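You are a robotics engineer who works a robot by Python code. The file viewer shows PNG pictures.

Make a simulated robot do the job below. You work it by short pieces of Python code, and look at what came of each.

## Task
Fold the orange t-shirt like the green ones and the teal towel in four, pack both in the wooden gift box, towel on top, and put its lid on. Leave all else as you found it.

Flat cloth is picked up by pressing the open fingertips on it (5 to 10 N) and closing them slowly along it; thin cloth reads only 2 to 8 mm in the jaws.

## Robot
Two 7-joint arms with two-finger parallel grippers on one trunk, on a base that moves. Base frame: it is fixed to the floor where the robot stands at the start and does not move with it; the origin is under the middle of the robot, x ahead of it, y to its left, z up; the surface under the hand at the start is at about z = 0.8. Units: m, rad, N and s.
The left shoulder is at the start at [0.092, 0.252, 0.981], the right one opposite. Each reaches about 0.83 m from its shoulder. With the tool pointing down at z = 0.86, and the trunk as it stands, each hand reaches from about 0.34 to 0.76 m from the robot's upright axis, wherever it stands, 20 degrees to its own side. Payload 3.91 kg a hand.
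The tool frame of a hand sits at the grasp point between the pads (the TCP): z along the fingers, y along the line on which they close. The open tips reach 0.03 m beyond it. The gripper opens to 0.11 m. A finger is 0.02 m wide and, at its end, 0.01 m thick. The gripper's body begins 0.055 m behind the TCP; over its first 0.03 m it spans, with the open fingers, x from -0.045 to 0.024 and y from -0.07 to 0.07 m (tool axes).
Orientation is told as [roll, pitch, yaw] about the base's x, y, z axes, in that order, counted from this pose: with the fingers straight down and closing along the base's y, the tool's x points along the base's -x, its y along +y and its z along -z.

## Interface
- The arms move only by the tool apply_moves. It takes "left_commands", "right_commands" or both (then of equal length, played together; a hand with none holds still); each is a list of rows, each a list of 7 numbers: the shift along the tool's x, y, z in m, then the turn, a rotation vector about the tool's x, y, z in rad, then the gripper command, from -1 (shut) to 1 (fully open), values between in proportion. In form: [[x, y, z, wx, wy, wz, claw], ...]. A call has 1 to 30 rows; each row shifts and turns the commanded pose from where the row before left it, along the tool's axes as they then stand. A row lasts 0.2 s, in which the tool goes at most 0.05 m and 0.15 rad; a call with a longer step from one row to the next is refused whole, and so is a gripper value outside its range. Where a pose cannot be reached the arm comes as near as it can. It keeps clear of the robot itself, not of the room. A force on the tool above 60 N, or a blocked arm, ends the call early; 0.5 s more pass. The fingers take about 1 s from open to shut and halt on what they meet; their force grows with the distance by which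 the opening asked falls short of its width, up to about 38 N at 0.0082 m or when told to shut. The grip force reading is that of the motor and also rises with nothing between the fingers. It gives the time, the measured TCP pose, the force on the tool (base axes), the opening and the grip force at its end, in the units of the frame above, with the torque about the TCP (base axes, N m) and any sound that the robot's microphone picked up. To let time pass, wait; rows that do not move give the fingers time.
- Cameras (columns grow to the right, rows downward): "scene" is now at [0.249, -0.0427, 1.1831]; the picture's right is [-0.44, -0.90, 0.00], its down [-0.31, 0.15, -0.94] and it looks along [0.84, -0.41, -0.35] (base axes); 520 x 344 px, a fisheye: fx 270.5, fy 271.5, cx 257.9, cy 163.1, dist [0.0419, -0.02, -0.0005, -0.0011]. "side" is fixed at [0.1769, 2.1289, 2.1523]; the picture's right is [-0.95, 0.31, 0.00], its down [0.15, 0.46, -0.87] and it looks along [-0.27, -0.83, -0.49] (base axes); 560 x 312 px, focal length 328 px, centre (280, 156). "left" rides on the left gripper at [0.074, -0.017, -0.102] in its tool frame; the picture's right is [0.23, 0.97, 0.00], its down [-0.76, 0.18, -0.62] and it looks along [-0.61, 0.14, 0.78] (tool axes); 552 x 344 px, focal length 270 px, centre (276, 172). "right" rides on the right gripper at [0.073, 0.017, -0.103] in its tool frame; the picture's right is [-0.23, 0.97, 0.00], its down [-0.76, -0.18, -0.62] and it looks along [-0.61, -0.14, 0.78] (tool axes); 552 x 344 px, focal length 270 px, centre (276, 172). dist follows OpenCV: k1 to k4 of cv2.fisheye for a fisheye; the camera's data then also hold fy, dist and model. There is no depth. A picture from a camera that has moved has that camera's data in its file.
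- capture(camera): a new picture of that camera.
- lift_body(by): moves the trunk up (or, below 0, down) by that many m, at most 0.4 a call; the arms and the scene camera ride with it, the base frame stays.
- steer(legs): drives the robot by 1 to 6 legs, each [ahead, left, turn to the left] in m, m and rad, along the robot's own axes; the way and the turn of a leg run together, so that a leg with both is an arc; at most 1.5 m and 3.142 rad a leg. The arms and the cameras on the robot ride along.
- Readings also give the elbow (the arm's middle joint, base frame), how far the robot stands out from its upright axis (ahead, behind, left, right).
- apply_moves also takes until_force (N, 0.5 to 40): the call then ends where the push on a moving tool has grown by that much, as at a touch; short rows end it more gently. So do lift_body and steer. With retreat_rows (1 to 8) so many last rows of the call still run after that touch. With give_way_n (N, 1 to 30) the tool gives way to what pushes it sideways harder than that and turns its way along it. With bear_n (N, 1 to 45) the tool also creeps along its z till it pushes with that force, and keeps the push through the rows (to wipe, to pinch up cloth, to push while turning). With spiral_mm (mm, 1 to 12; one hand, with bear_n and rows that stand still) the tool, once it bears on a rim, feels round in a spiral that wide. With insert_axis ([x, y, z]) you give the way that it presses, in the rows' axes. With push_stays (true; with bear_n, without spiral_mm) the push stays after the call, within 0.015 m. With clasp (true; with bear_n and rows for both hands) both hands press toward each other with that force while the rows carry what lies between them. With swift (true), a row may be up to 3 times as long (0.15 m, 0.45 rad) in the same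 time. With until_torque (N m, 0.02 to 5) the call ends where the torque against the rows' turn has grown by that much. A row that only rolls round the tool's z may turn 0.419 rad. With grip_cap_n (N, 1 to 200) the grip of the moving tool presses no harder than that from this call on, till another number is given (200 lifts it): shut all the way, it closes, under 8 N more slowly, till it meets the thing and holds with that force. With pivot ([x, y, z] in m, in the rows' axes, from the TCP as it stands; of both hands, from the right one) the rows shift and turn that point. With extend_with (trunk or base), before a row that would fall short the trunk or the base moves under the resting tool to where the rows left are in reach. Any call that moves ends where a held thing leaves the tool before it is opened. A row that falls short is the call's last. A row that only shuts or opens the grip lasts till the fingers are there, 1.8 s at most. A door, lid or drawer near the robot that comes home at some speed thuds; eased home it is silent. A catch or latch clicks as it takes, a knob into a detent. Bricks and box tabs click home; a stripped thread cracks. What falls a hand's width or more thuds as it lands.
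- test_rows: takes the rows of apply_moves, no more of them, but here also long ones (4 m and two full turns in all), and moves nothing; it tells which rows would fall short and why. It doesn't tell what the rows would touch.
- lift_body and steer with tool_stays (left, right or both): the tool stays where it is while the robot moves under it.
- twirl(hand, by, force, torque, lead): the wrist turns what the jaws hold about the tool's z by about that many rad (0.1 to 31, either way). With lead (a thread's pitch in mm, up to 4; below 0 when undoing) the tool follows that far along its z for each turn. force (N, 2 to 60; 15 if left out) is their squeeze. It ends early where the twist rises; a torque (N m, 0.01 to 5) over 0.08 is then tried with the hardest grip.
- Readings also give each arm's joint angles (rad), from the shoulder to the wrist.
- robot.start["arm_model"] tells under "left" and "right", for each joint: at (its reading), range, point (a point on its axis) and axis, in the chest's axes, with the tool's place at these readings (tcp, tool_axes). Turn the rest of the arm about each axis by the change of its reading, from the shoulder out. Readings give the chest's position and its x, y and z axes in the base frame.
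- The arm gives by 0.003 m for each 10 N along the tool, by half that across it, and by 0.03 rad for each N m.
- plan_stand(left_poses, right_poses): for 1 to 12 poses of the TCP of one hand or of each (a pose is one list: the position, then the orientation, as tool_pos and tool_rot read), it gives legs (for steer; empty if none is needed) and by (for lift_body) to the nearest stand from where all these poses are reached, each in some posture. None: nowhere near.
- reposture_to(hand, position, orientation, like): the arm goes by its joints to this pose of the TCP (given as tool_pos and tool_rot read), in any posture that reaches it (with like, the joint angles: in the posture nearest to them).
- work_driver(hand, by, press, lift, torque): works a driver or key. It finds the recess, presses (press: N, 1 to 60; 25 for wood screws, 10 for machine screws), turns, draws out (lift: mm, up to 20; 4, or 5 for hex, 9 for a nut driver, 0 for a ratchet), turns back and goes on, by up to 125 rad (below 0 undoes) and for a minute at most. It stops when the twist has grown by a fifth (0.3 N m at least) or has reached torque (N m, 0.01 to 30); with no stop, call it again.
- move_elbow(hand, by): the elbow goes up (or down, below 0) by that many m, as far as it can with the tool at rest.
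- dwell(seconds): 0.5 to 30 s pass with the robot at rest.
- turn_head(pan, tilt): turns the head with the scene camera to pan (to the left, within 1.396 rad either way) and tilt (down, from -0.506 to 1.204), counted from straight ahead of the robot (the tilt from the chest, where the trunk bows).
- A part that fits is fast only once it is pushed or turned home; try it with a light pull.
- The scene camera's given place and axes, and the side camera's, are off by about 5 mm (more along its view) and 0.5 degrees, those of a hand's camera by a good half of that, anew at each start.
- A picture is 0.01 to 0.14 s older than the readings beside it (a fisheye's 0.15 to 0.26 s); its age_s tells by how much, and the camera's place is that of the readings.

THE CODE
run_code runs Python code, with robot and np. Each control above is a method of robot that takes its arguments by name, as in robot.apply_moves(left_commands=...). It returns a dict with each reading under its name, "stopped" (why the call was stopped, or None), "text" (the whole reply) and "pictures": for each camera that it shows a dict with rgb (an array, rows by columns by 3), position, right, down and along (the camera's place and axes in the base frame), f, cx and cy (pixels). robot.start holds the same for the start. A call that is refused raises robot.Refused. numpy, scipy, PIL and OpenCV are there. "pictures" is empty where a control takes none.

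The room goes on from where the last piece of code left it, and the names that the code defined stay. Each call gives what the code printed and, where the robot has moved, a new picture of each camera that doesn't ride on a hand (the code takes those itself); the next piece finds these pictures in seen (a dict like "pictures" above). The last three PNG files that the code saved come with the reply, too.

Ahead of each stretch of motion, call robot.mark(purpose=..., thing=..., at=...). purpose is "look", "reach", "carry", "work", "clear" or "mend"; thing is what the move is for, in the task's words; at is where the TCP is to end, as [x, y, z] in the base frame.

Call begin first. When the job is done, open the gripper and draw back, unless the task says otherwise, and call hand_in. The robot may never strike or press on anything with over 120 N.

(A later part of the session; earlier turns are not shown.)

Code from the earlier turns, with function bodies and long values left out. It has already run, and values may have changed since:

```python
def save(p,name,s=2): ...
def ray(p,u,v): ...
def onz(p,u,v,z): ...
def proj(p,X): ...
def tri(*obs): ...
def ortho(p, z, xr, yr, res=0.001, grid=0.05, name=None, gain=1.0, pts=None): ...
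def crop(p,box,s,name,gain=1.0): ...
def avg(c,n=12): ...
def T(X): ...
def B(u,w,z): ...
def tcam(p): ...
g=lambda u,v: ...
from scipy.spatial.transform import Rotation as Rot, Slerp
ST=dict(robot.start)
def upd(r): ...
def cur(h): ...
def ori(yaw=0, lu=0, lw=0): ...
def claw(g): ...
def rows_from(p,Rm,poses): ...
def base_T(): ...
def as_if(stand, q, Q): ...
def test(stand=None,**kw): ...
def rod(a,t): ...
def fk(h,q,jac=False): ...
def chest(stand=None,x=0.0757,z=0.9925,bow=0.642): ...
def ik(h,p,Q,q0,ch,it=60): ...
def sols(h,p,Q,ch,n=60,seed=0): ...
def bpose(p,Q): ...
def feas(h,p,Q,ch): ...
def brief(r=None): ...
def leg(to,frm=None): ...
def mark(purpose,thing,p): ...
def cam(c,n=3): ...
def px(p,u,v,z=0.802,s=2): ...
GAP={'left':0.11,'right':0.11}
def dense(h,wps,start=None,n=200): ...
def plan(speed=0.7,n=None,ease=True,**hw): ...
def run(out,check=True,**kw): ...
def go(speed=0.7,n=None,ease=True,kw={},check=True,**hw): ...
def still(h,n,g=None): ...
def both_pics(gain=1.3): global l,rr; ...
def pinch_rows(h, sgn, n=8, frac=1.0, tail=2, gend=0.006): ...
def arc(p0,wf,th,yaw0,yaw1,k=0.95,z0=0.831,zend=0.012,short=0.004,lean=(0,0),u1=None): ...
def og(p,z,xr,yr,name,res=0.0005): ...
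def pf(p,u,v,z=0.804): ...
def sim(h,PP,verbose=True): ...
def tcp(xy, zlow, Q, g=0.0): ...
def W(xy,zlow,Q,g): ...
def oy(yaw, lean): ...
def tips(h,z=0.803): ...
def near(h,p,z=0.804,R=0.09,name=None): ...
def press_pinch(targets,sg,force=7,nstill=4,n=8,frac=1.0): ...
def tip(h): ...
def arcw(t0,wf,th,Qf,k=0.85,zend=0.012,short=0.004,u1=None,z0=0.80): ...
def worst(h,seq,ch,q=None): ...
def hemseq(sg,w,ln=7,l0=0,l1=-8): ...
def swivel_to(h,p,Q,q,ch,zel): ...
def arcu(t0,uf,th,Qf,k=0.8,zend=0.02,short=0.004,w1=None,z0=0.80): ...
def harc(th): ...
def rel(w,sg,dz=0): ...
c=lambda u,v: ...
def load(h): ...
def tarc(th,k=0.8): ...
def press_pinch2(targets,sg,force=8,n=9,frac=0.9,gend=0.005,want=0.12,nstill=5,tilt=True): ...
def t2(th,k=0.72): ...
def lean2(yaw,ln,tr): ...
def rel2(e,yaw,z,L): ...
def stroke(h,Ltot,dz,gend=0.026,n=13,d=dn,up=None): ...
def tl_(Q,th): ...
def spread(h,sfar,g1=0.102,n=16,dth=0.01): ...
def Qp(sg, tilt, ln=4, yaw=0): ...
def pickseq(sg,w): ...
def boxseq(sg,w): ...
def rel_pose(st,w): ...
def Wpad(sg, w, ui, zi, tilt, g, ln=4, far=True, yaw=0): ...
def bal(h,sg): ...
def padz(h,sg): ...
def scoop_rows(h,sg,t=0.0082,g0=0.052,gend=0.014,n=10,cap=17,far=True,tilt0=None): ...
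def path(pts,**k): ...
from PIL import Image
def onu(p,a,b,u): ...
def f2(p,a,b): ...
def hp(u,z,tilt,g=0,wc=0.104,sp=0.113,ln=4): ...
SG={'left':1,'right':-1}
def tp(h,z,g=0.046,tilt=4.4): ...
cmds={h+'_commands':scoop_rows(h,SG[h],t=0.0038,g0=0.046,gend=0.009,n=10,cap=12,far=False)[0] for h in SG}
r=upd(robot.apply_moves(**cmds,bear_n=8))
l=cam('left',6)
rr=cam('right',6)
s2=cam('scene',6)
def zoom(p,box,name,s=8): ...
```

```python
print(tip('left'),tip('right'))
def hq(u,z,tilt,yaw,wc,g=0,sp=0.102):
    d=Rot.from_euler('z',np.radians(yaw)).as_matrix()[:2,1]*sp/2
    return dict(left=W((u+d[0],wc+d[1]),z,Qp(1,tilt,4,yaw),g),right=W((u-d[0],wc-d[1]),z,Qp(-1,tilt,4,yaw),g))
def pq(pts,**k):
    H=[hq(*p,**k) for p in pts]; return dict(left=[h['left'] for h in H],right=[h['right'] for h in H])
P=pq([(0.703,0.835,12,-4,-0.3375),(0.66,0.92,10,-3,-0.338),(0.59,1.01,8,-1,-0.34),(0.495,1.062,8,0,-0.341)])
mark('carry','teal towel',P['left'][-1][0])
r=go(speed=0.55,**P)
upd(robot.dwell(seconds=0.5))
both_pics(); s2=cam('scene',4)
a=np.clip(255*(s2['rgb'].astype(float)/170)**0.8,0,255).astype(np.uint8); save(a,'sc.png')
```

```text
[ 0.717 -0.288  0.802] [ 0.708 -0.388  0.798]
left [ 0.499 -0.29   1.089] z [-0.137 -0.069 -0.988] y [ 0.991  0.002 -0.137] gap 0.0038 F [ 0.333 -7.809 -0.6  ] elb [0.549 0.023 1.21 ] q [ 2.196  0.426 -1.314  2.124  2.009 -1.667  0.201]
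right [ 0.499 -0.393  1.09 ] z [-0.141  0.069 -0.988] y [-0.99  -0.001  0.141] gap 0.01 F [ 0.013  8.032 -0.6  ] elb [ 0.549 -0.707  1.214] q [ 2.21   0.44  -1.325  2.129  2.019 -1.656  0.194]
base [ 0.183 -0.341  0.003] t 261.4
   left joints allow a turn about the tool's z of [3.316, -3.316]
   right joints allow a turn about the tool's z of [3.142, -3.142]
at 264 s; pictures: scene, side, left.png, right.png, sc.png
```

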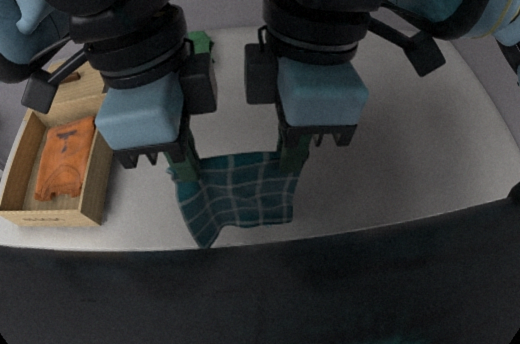

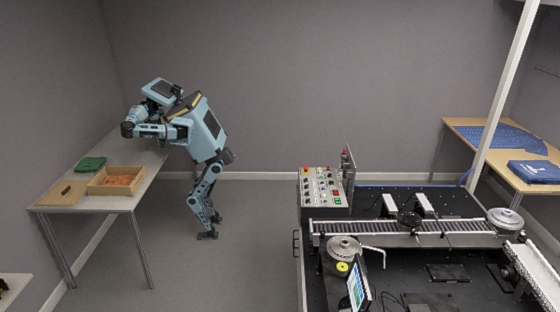

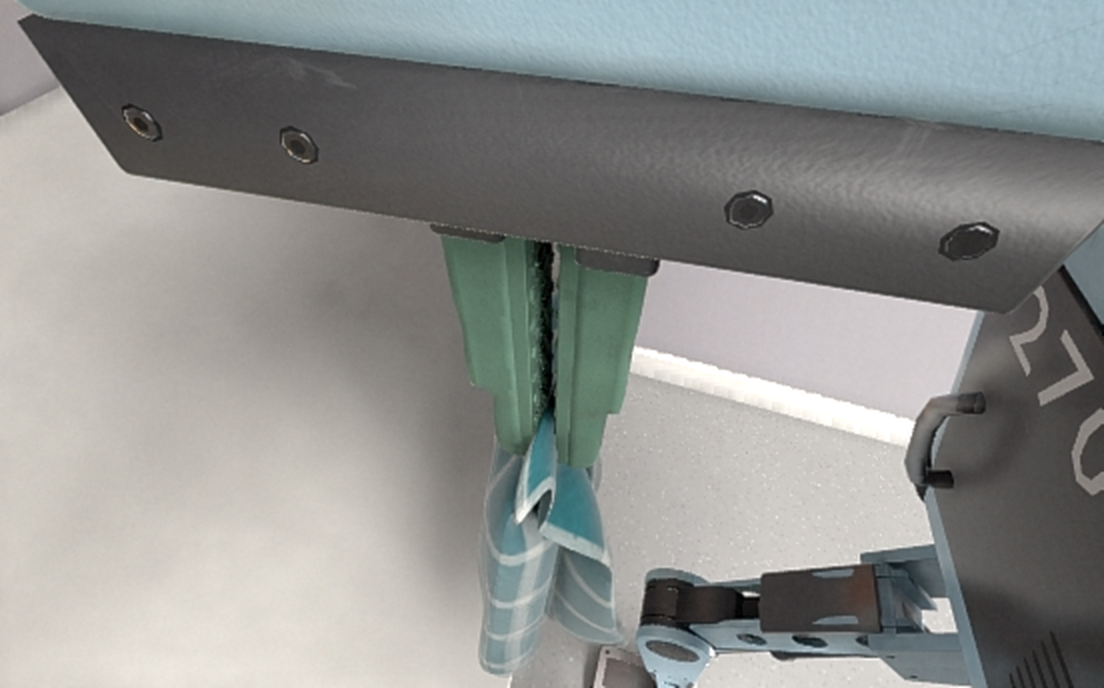

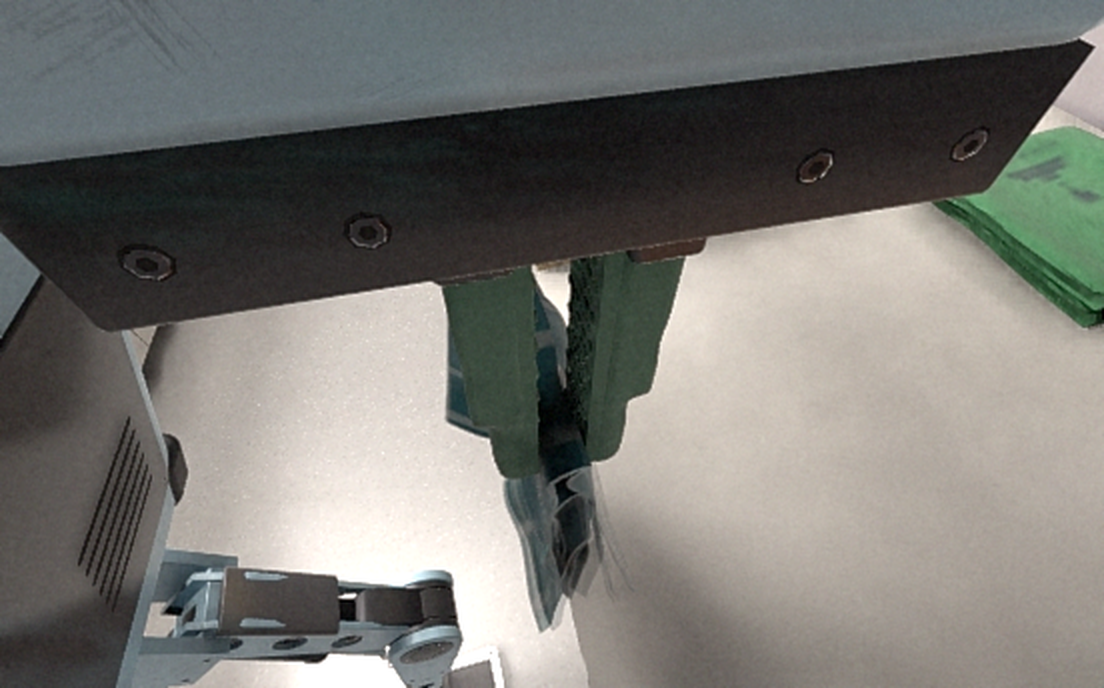

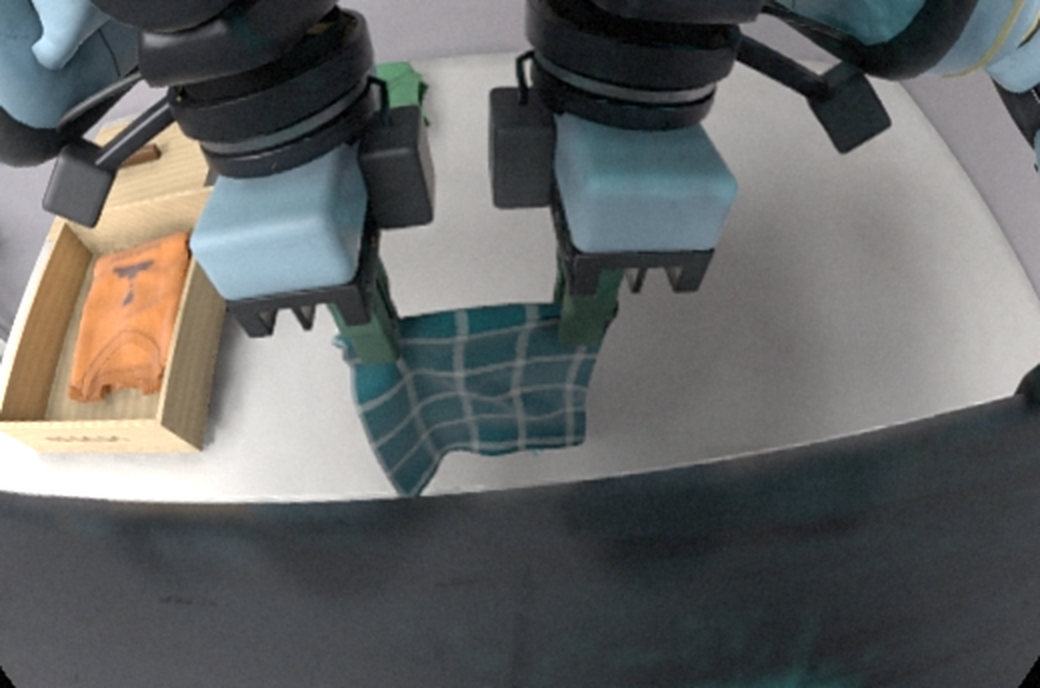

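```python
mark('carry','teal towel',(0.497,0.148,1.089))
cm={}
for h in SG:
    p,Q=cur(h); cm[h+'_commands']=rows_from(p,Q,[(p+[0,-SG[h]*0.002,0],Q,0)])
r=upd(robot.apply_moves(**cm)); print([T(ST[h+'_wrist_force']) for h in SG])
st=(0.18,0.10,0.0)
r=upd(robot.steer(legs=[leg(st)])); brief(r)
both_pics(); s2=cam('scene',4)
a=np.clip(255*(s2['rgb'].astype(float)/170)**0.8,0,255).astype(np.uint8); save(a,'sc.png')
```

```text
[array([ 0.368, -3.255, -0.4  ]), array([ 0.103,  3.732, -0.3  ])]
left [0.496 0.154 1.089] z [-0.138 -0.065 -0.988] y [ 0.99  -0.    -0.138] gap 0.0038 F [ 0.306 -3.382 -0.2  ] elb [0.547 0.466 1.21 ] q [ 2.194  0.421 -1.316  2.121  2.009 -1.67   0.201]
right [0.495 0.054 1.09 ] z [-0.14   0.064 -0.988] y [-0.99   0.002  0.14 ] gap 0.01 F [-0.213  3.73  -0.2  ] elb [ 0.545 -0.261  1.214] q [ 2.21   0.433 -1.326  2.126  2.019 -1.66   0.195]
base [0.177 0.103 0.   ] t 268.5
at 269 s; pictures: scene, side, left.png, right.png, sc.png
```

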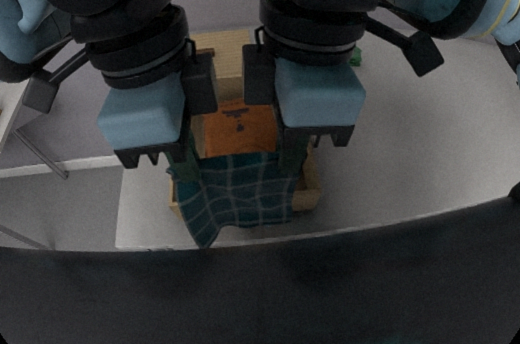

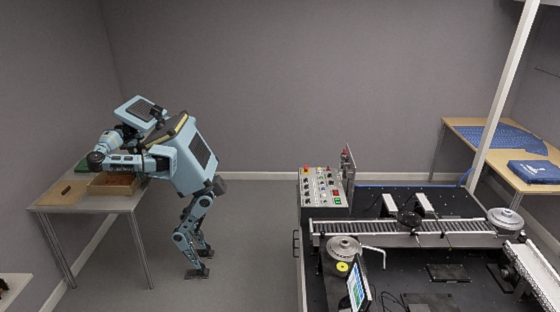

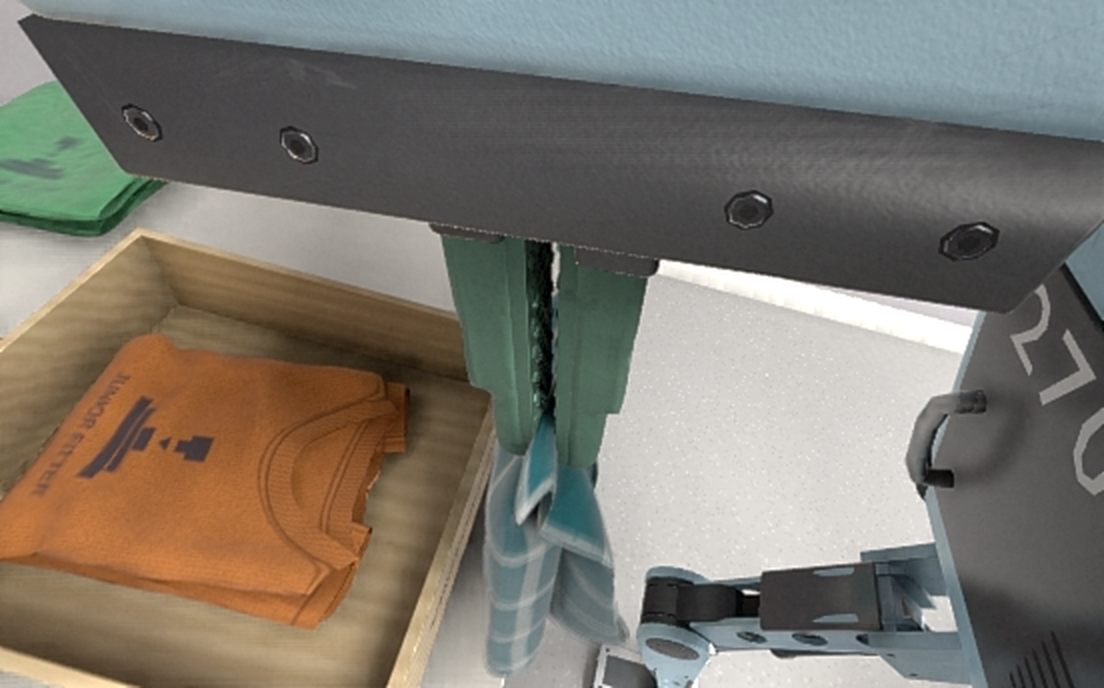

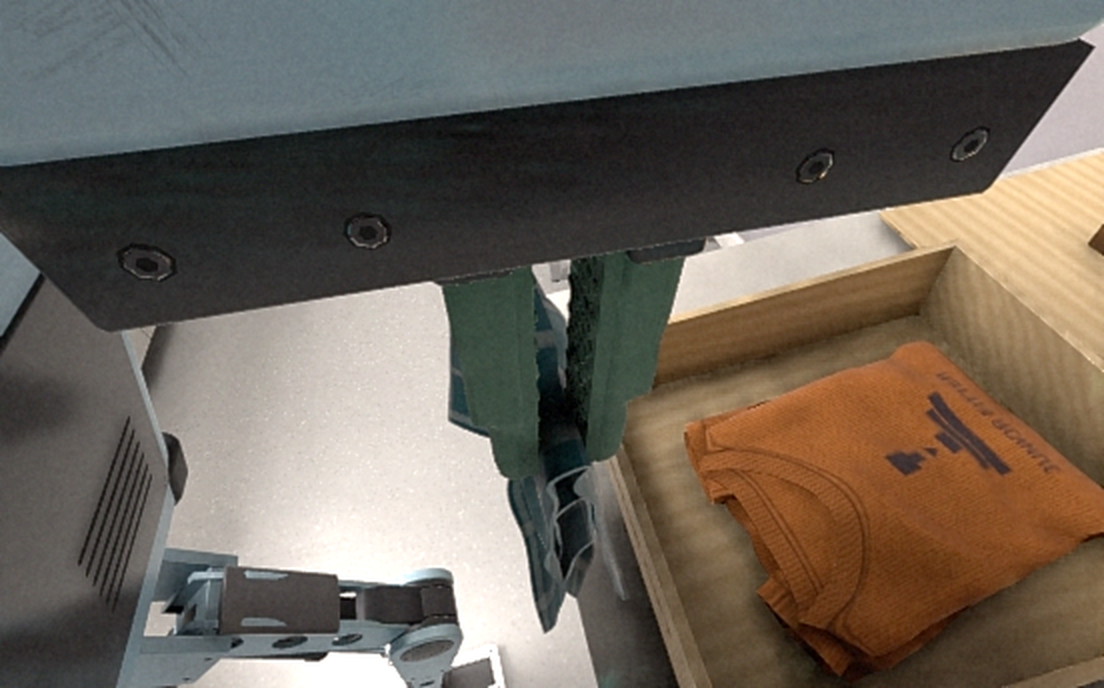

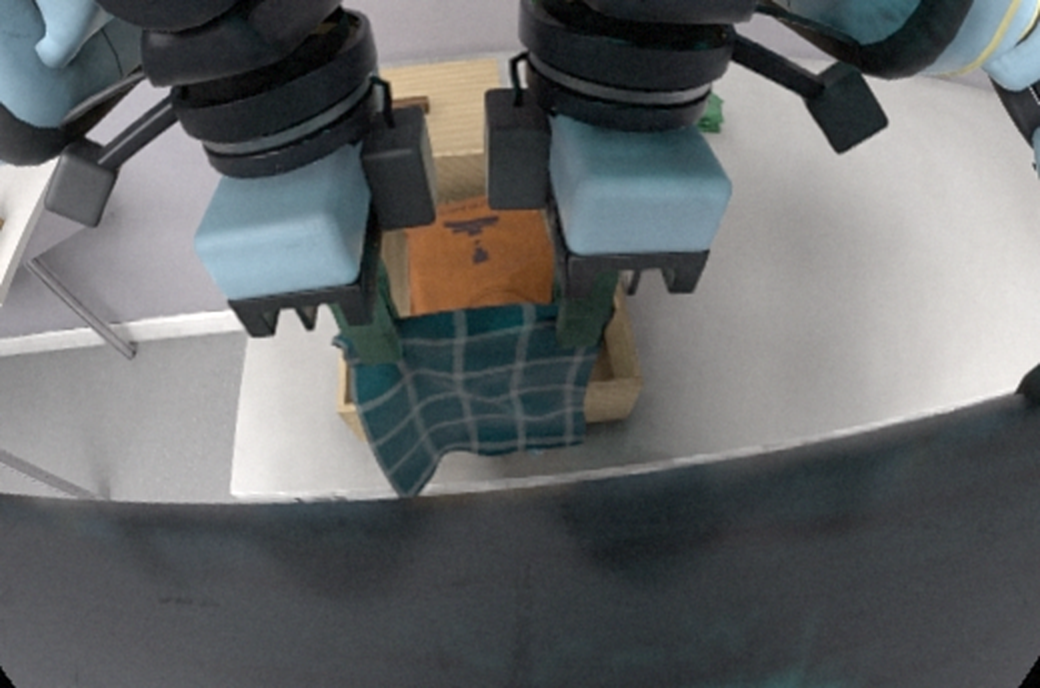

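```python
print(tip('left'),tip('right'))
P=pq([(0.495,1.01,8,0,0.102),(0.55,0.978,9,0,0.10),(0.60,0.958,10,0,0.099),(0.655,0.93,11,0,0.099),(0.71,0.887,12,0,0.099),(0.75,0.855,12,0,0.099)],sp=0.097)
mark('carry','teal towel',P['left'][-1][0])
r=go(speed=0.36,**P)
both_pics(); s2=cam('scene',4)
a=np.clip(255*(s2['rgb'].astype(float)/170)**0.8,0,255).astype(np.uint8); save(a,'sc.png')
```

```text
[0.491 0.152 1.06 ] [0.491 0.055 1.061]
left [0.755 0.148 0.886] z [-0.206 -0.07  -0.976] y [ 0.978  0.001 -0.207] gap 0.0041 F [-0.157 -0.159  0.2  ] elb [0.568 0.369 1.1  ] q [ 1.874  0.129 -1.552  0.965  1.655 -1.578 -0.733]
right [0.756 0.047 0.887] z [-0.209  0.067 -0.976] y [-0.978 -0.     0.209] gap 0.01 F [-0.064  0.189 -0.1  ] elb [ 0.568 -0.172  1.1  ] q [ 1.873  0.161 -1.546  0.99   1.651 -1.583 -0.74 ]
base [0.177 0.103 0.   ] t 274.9
   left joints allow a turn about the tool's z of [2.269, -3.665]
   right joints allow a turn about the tool's z of [2.443, -2.269]
at 275 s; pictures: scene, side, left.png, right.png, sc.png
```

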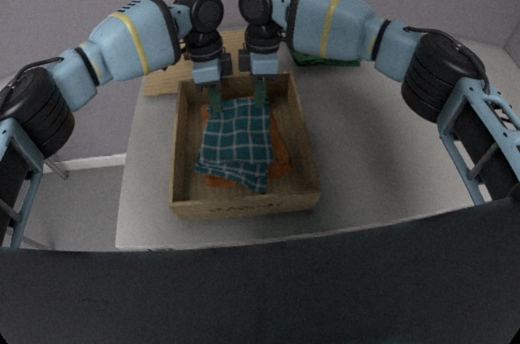

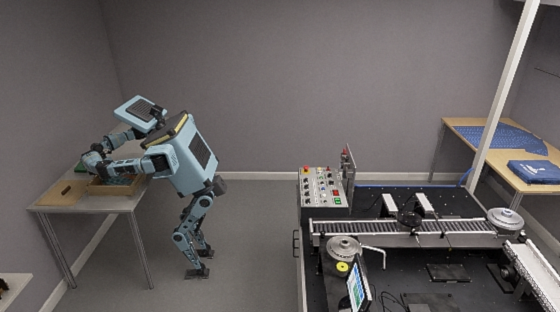

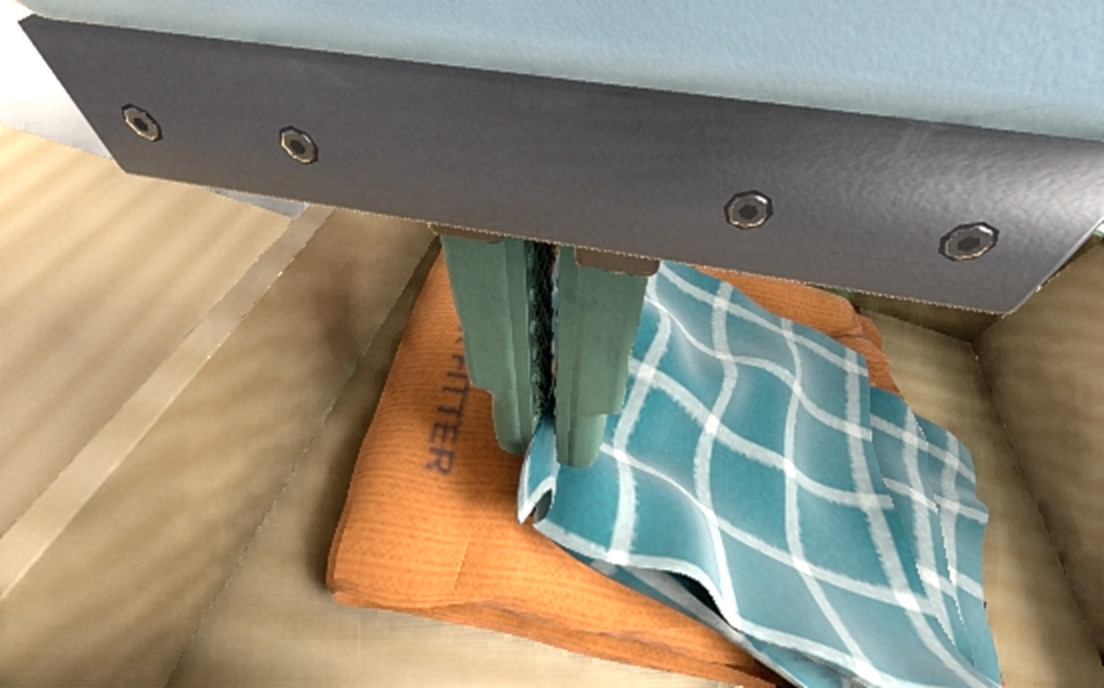

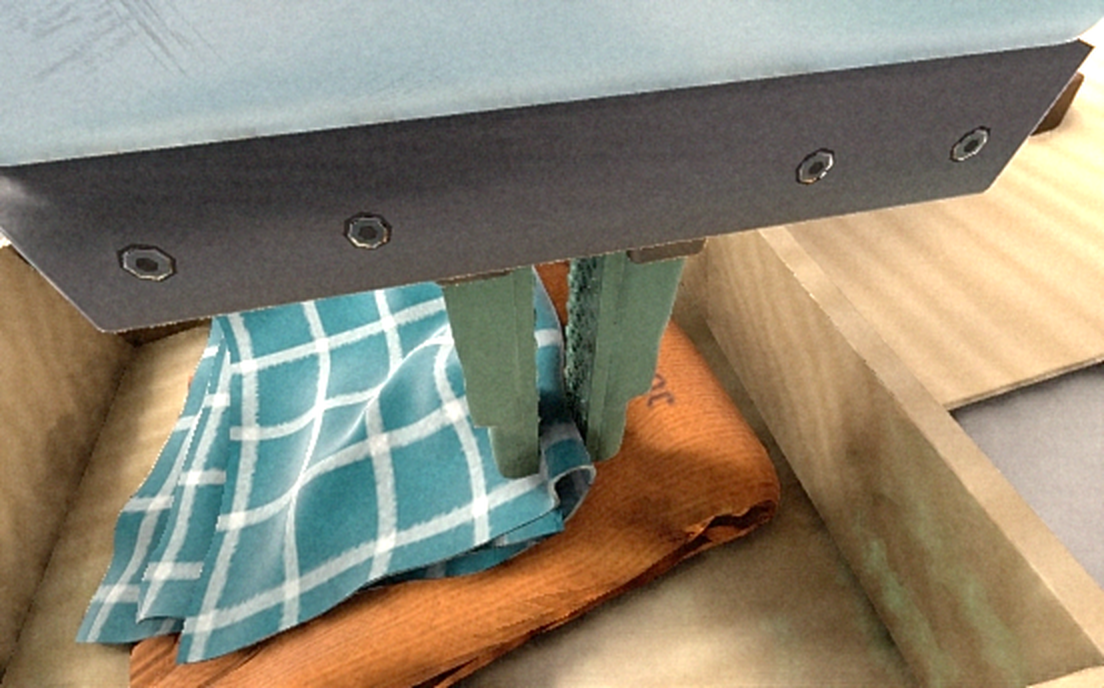

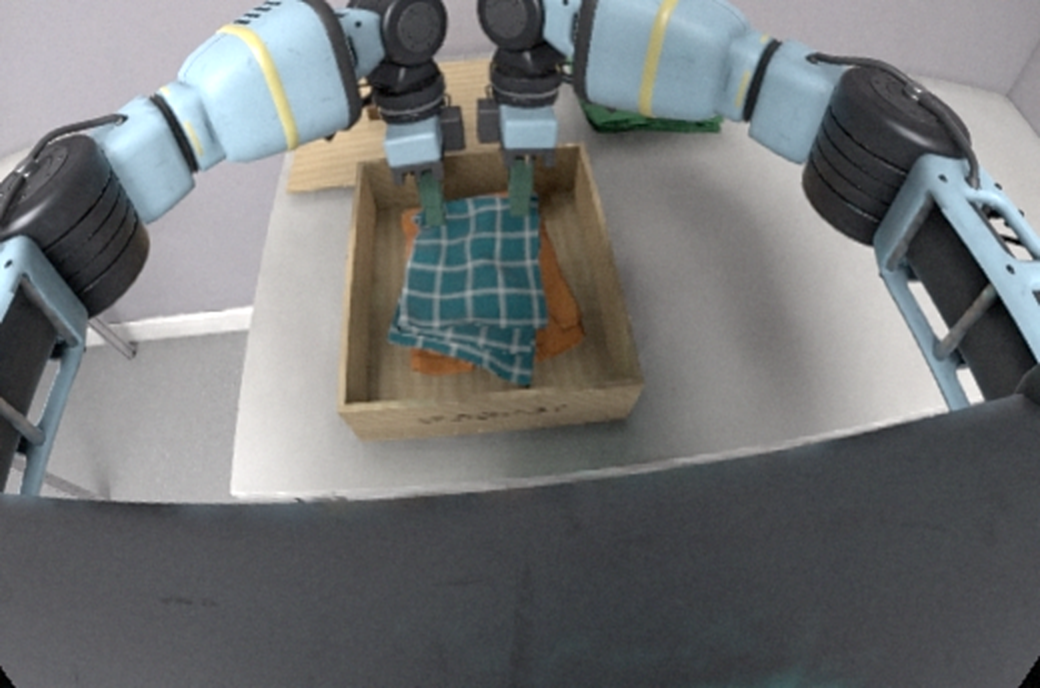

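```python
l=cam('left',6); rr=cam('right',6); s2=cam('scene',6)
og(s2,0.835,(0.52,0.84),(-0.04,0.24),'c.png',0.00035)
og(rr,0.835,(0.52,0.84),(-0.04,0.24),'b.png',0.00035)
zoom(rr,(400,380,690,600),'a.png',7)
```

```text
at 275 s; pictures: c.png, b.png, a.png
```

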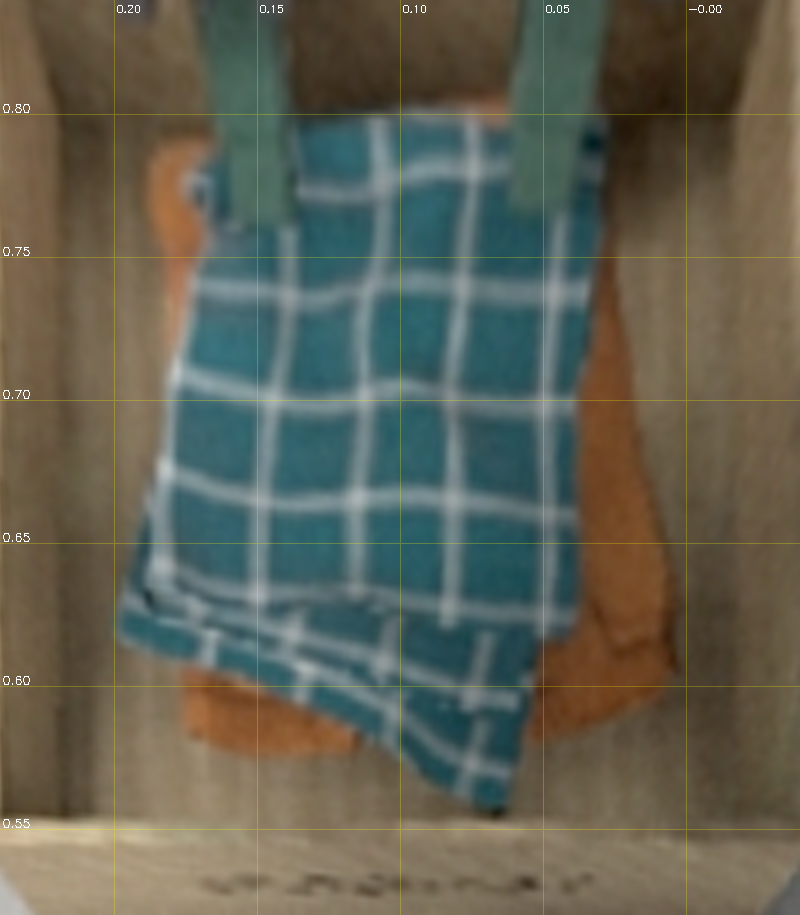

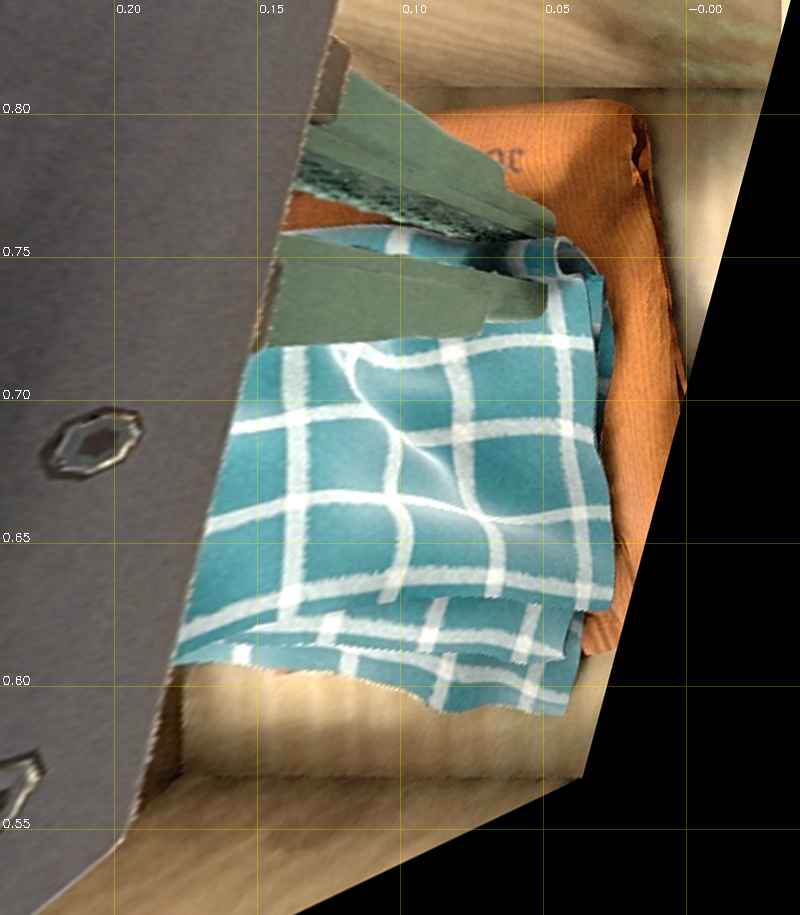

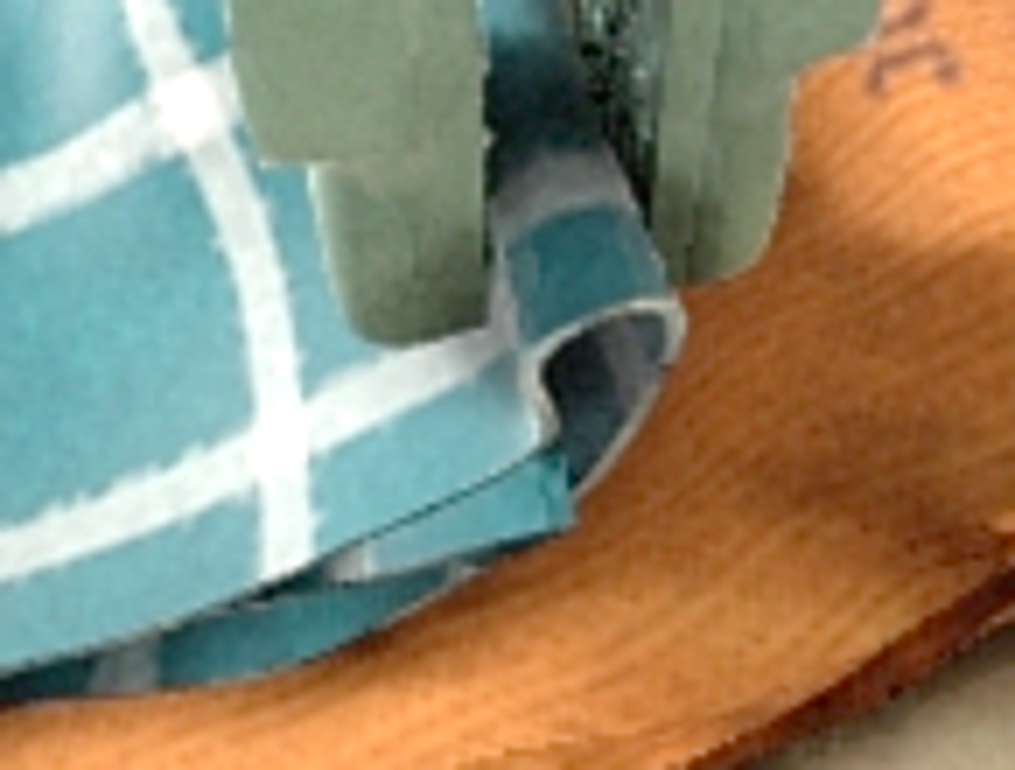

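```python
Z={h:load(h) for h in SG}
def w1(h,u,w,z,tilt,g=0): return W((u,w),z,Qp(SG[h],tilt,4,0),g)
P=dict(left=[w1('left',0.761,0.1475,0.845,7),w1('left',0.766,0.1475,0.827,0)],right=[w1('right',0.761,0.05,0.843,7),w1('right',0.766,0.05,0.824,0)])
mark('carry','teal towel',P['left'][-1][0])
r=go(n=5,**P)
for h in SG: print(h,load(h)[0]-Z[h][0],tip(h))
both_pics(); s2=cam('scene',4); og(s2,0.833,(0.52,0.84),(-0.04,0.24),'c.png',0.00035)
```

```text
left [0.766 0.149 0.861] z [-0.005 -0.075 -0.997] y [ 1.    -0.003 -0.005] gap 0.0038 F [-1.766 -0.707  7.2  ] elb [0.565 0.393 1.091] q [ 1.845  0.201 -1.592  1.136  1.489 -1.391 -0.635]
right [0.767 0.048 0.855] z [ 0.002  0.071 -0.997] y [-1.    -0.    -0.002] gap 0.01 F [-0.254  0.125  1.   ] elb [ 0.564 -0.194  1.091] q [ 1.848  0.223 -1.616  1.152  1.494 -1.368 -0.637]
base [0.177 0.103 0.   ] t 277.3
   left joints allow a turn about the tool's z of [2.269, -2.618]
   right joints allow a turn about the tool's z of [2.443, -2.269]
left [-1.078 -1.605 -6.966] [0.765 0.147 0.831]
right [-0.014  0.21  -1.113] [0.767 0.05  0.825]
at 277 s; pictures: scene, side, left.png, right.png, c.png
```

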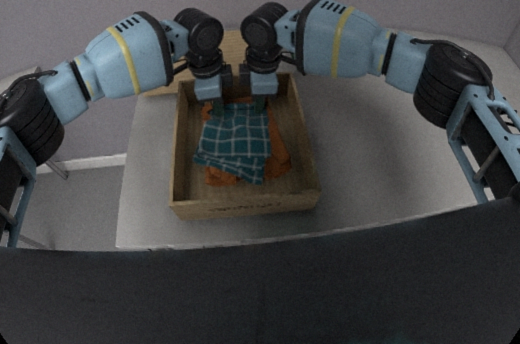

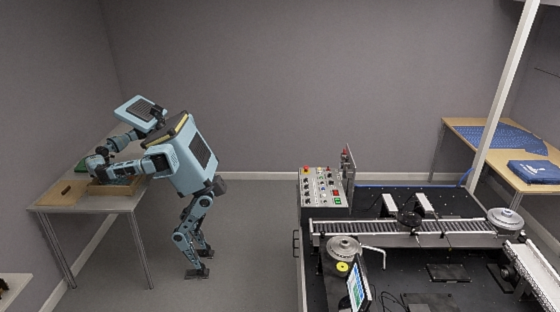

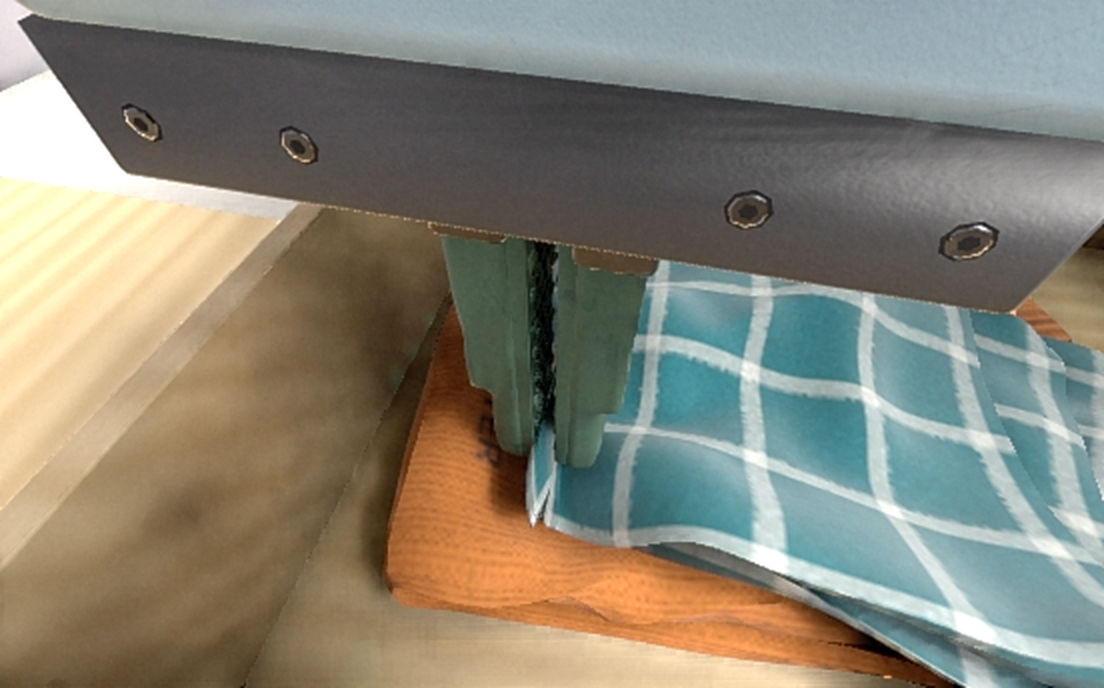

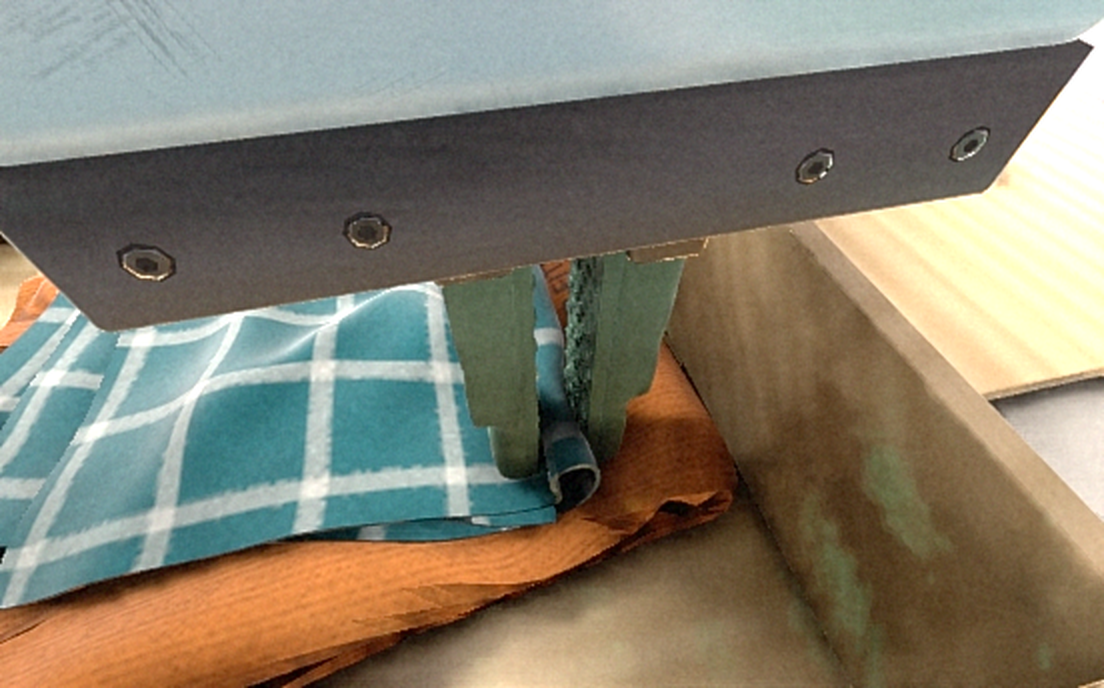

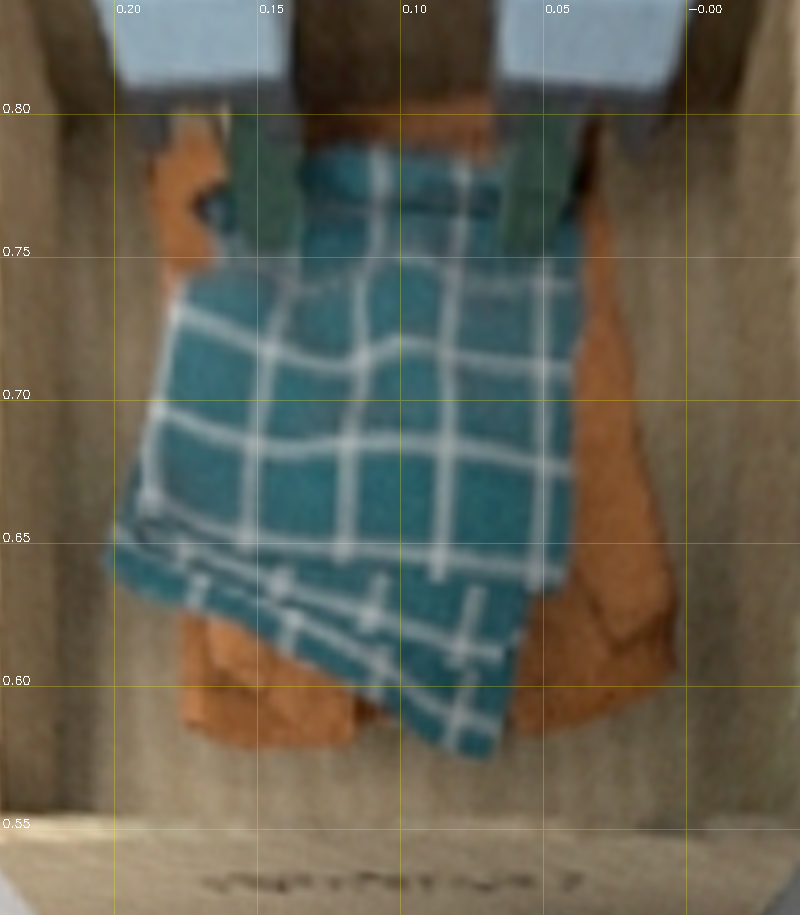

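```python
h='right'; p0,Q0=cur(h)
ps=[]
for g in np.linspace(0.010,0.044,9)[1:]:
    ps.append((p0+[-(g-0.010)/2,0,-0.001],Q0,g))
ps.append(ps[-1])
mark('work','teal towel',ps[-1][0])
r=run({h+'_commands':rows_from(p0,Q0,ps)})
for h in SG: print(h,load(h)[0]-Z[h][0],tip(h))
both_pics(); s2=cam('scene',4); og(s2,0.833,(0.52,0.84),(-0.04,0.24),'c.png',0.00035)
```

```text
left [0.765 0.149 0.861] z [-0.005 -0.077 -0.997] y [ 1.    -0.003 -0.005] gap 0.0038 F [-1.766 -0.707  7.   ] elb [0.565 0.393 1.091] q [ 1.845  0.201 -1.592  1.136  1.489 -1.391 -0.635]
right [0.75  0.049 0.853] z [-0.002  0.073 -0.997] y [-1.    -0.     0.002] gap 0.0435 F [0.979 0.227 1.1  ] elb [ 0.562 -0.205  1.09 ] q [ 1.843  0.258 -1.618  1.243  1.48  -1.368 -0.578]
base [0.177 0.103 0.   ] t 279.1
   right joints allow a turn about the tool's z of [2.618, -2.443]
left [-1.077 -1.604 -6.764] [0.765 0.147 0.831]
right [-0.125 -1.019 -1.206] [0.75  0.051 0.823]
at 279 s; pictures: scene, side, left.png, right.png, c.png
```

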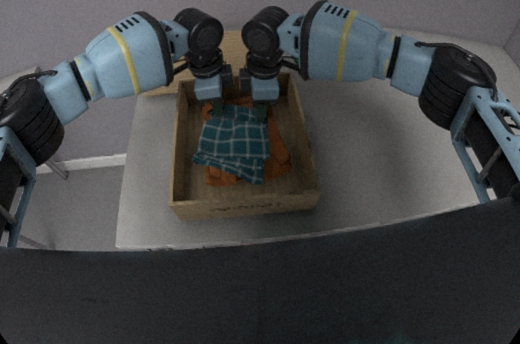

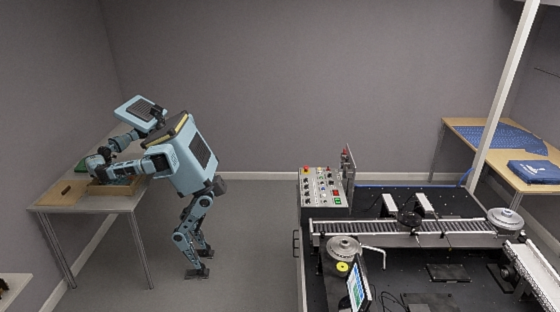

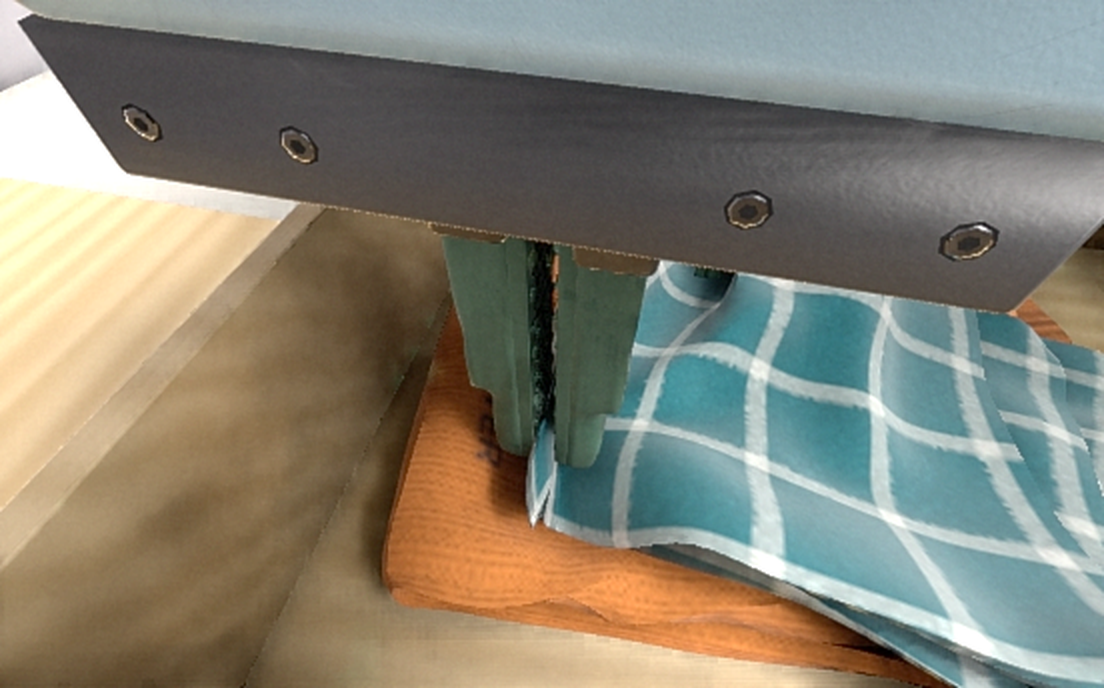

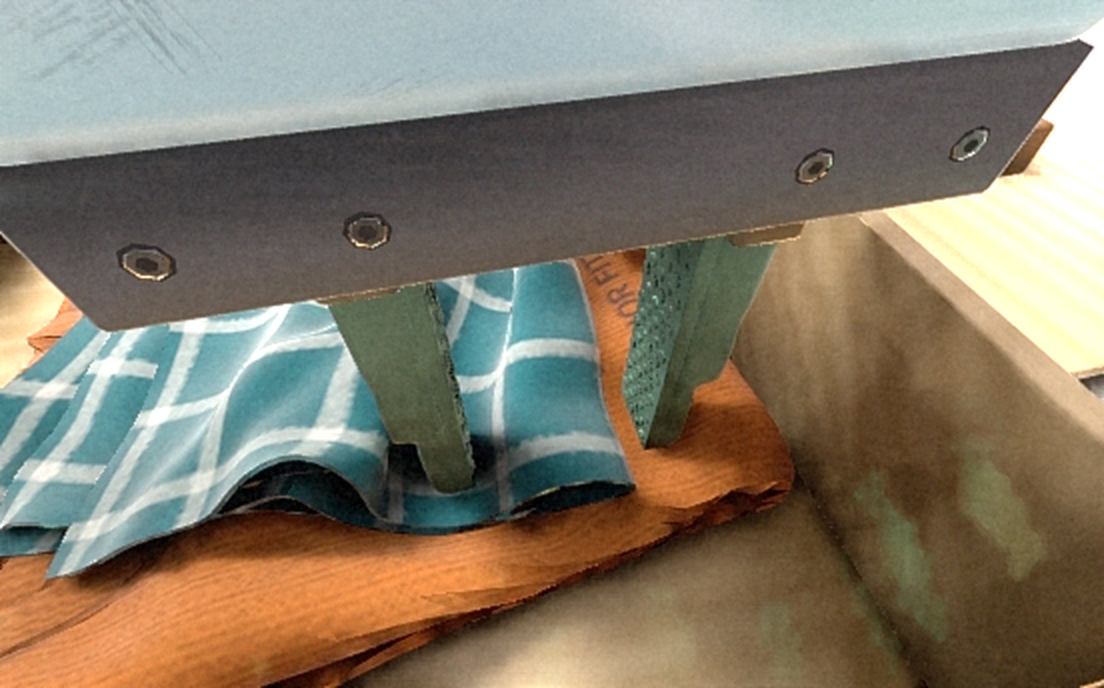

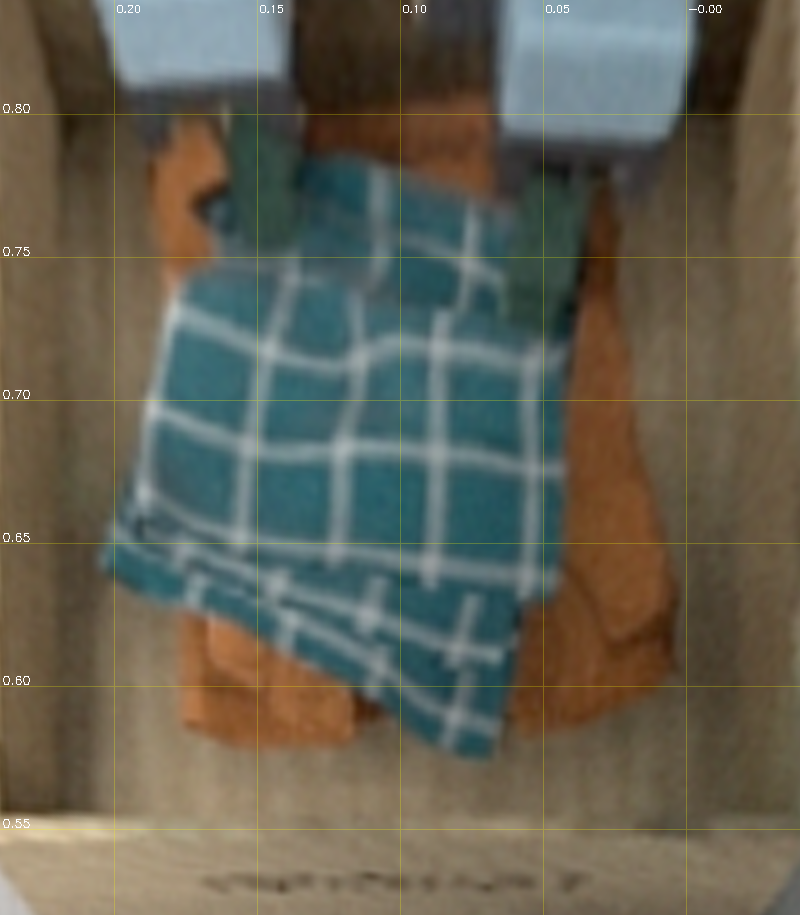

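```python
l=cam('left',8); rr=cam('right',8)
zoom(rr,(0,330,680,600),'a.png',4); zoom(rr,(180,410,480,570),'b.png',8); zoom(l,(480,380,1104,688),'c.png',4)
```

```text
at 279 s; pictures: a.png, b.png, c.png
```

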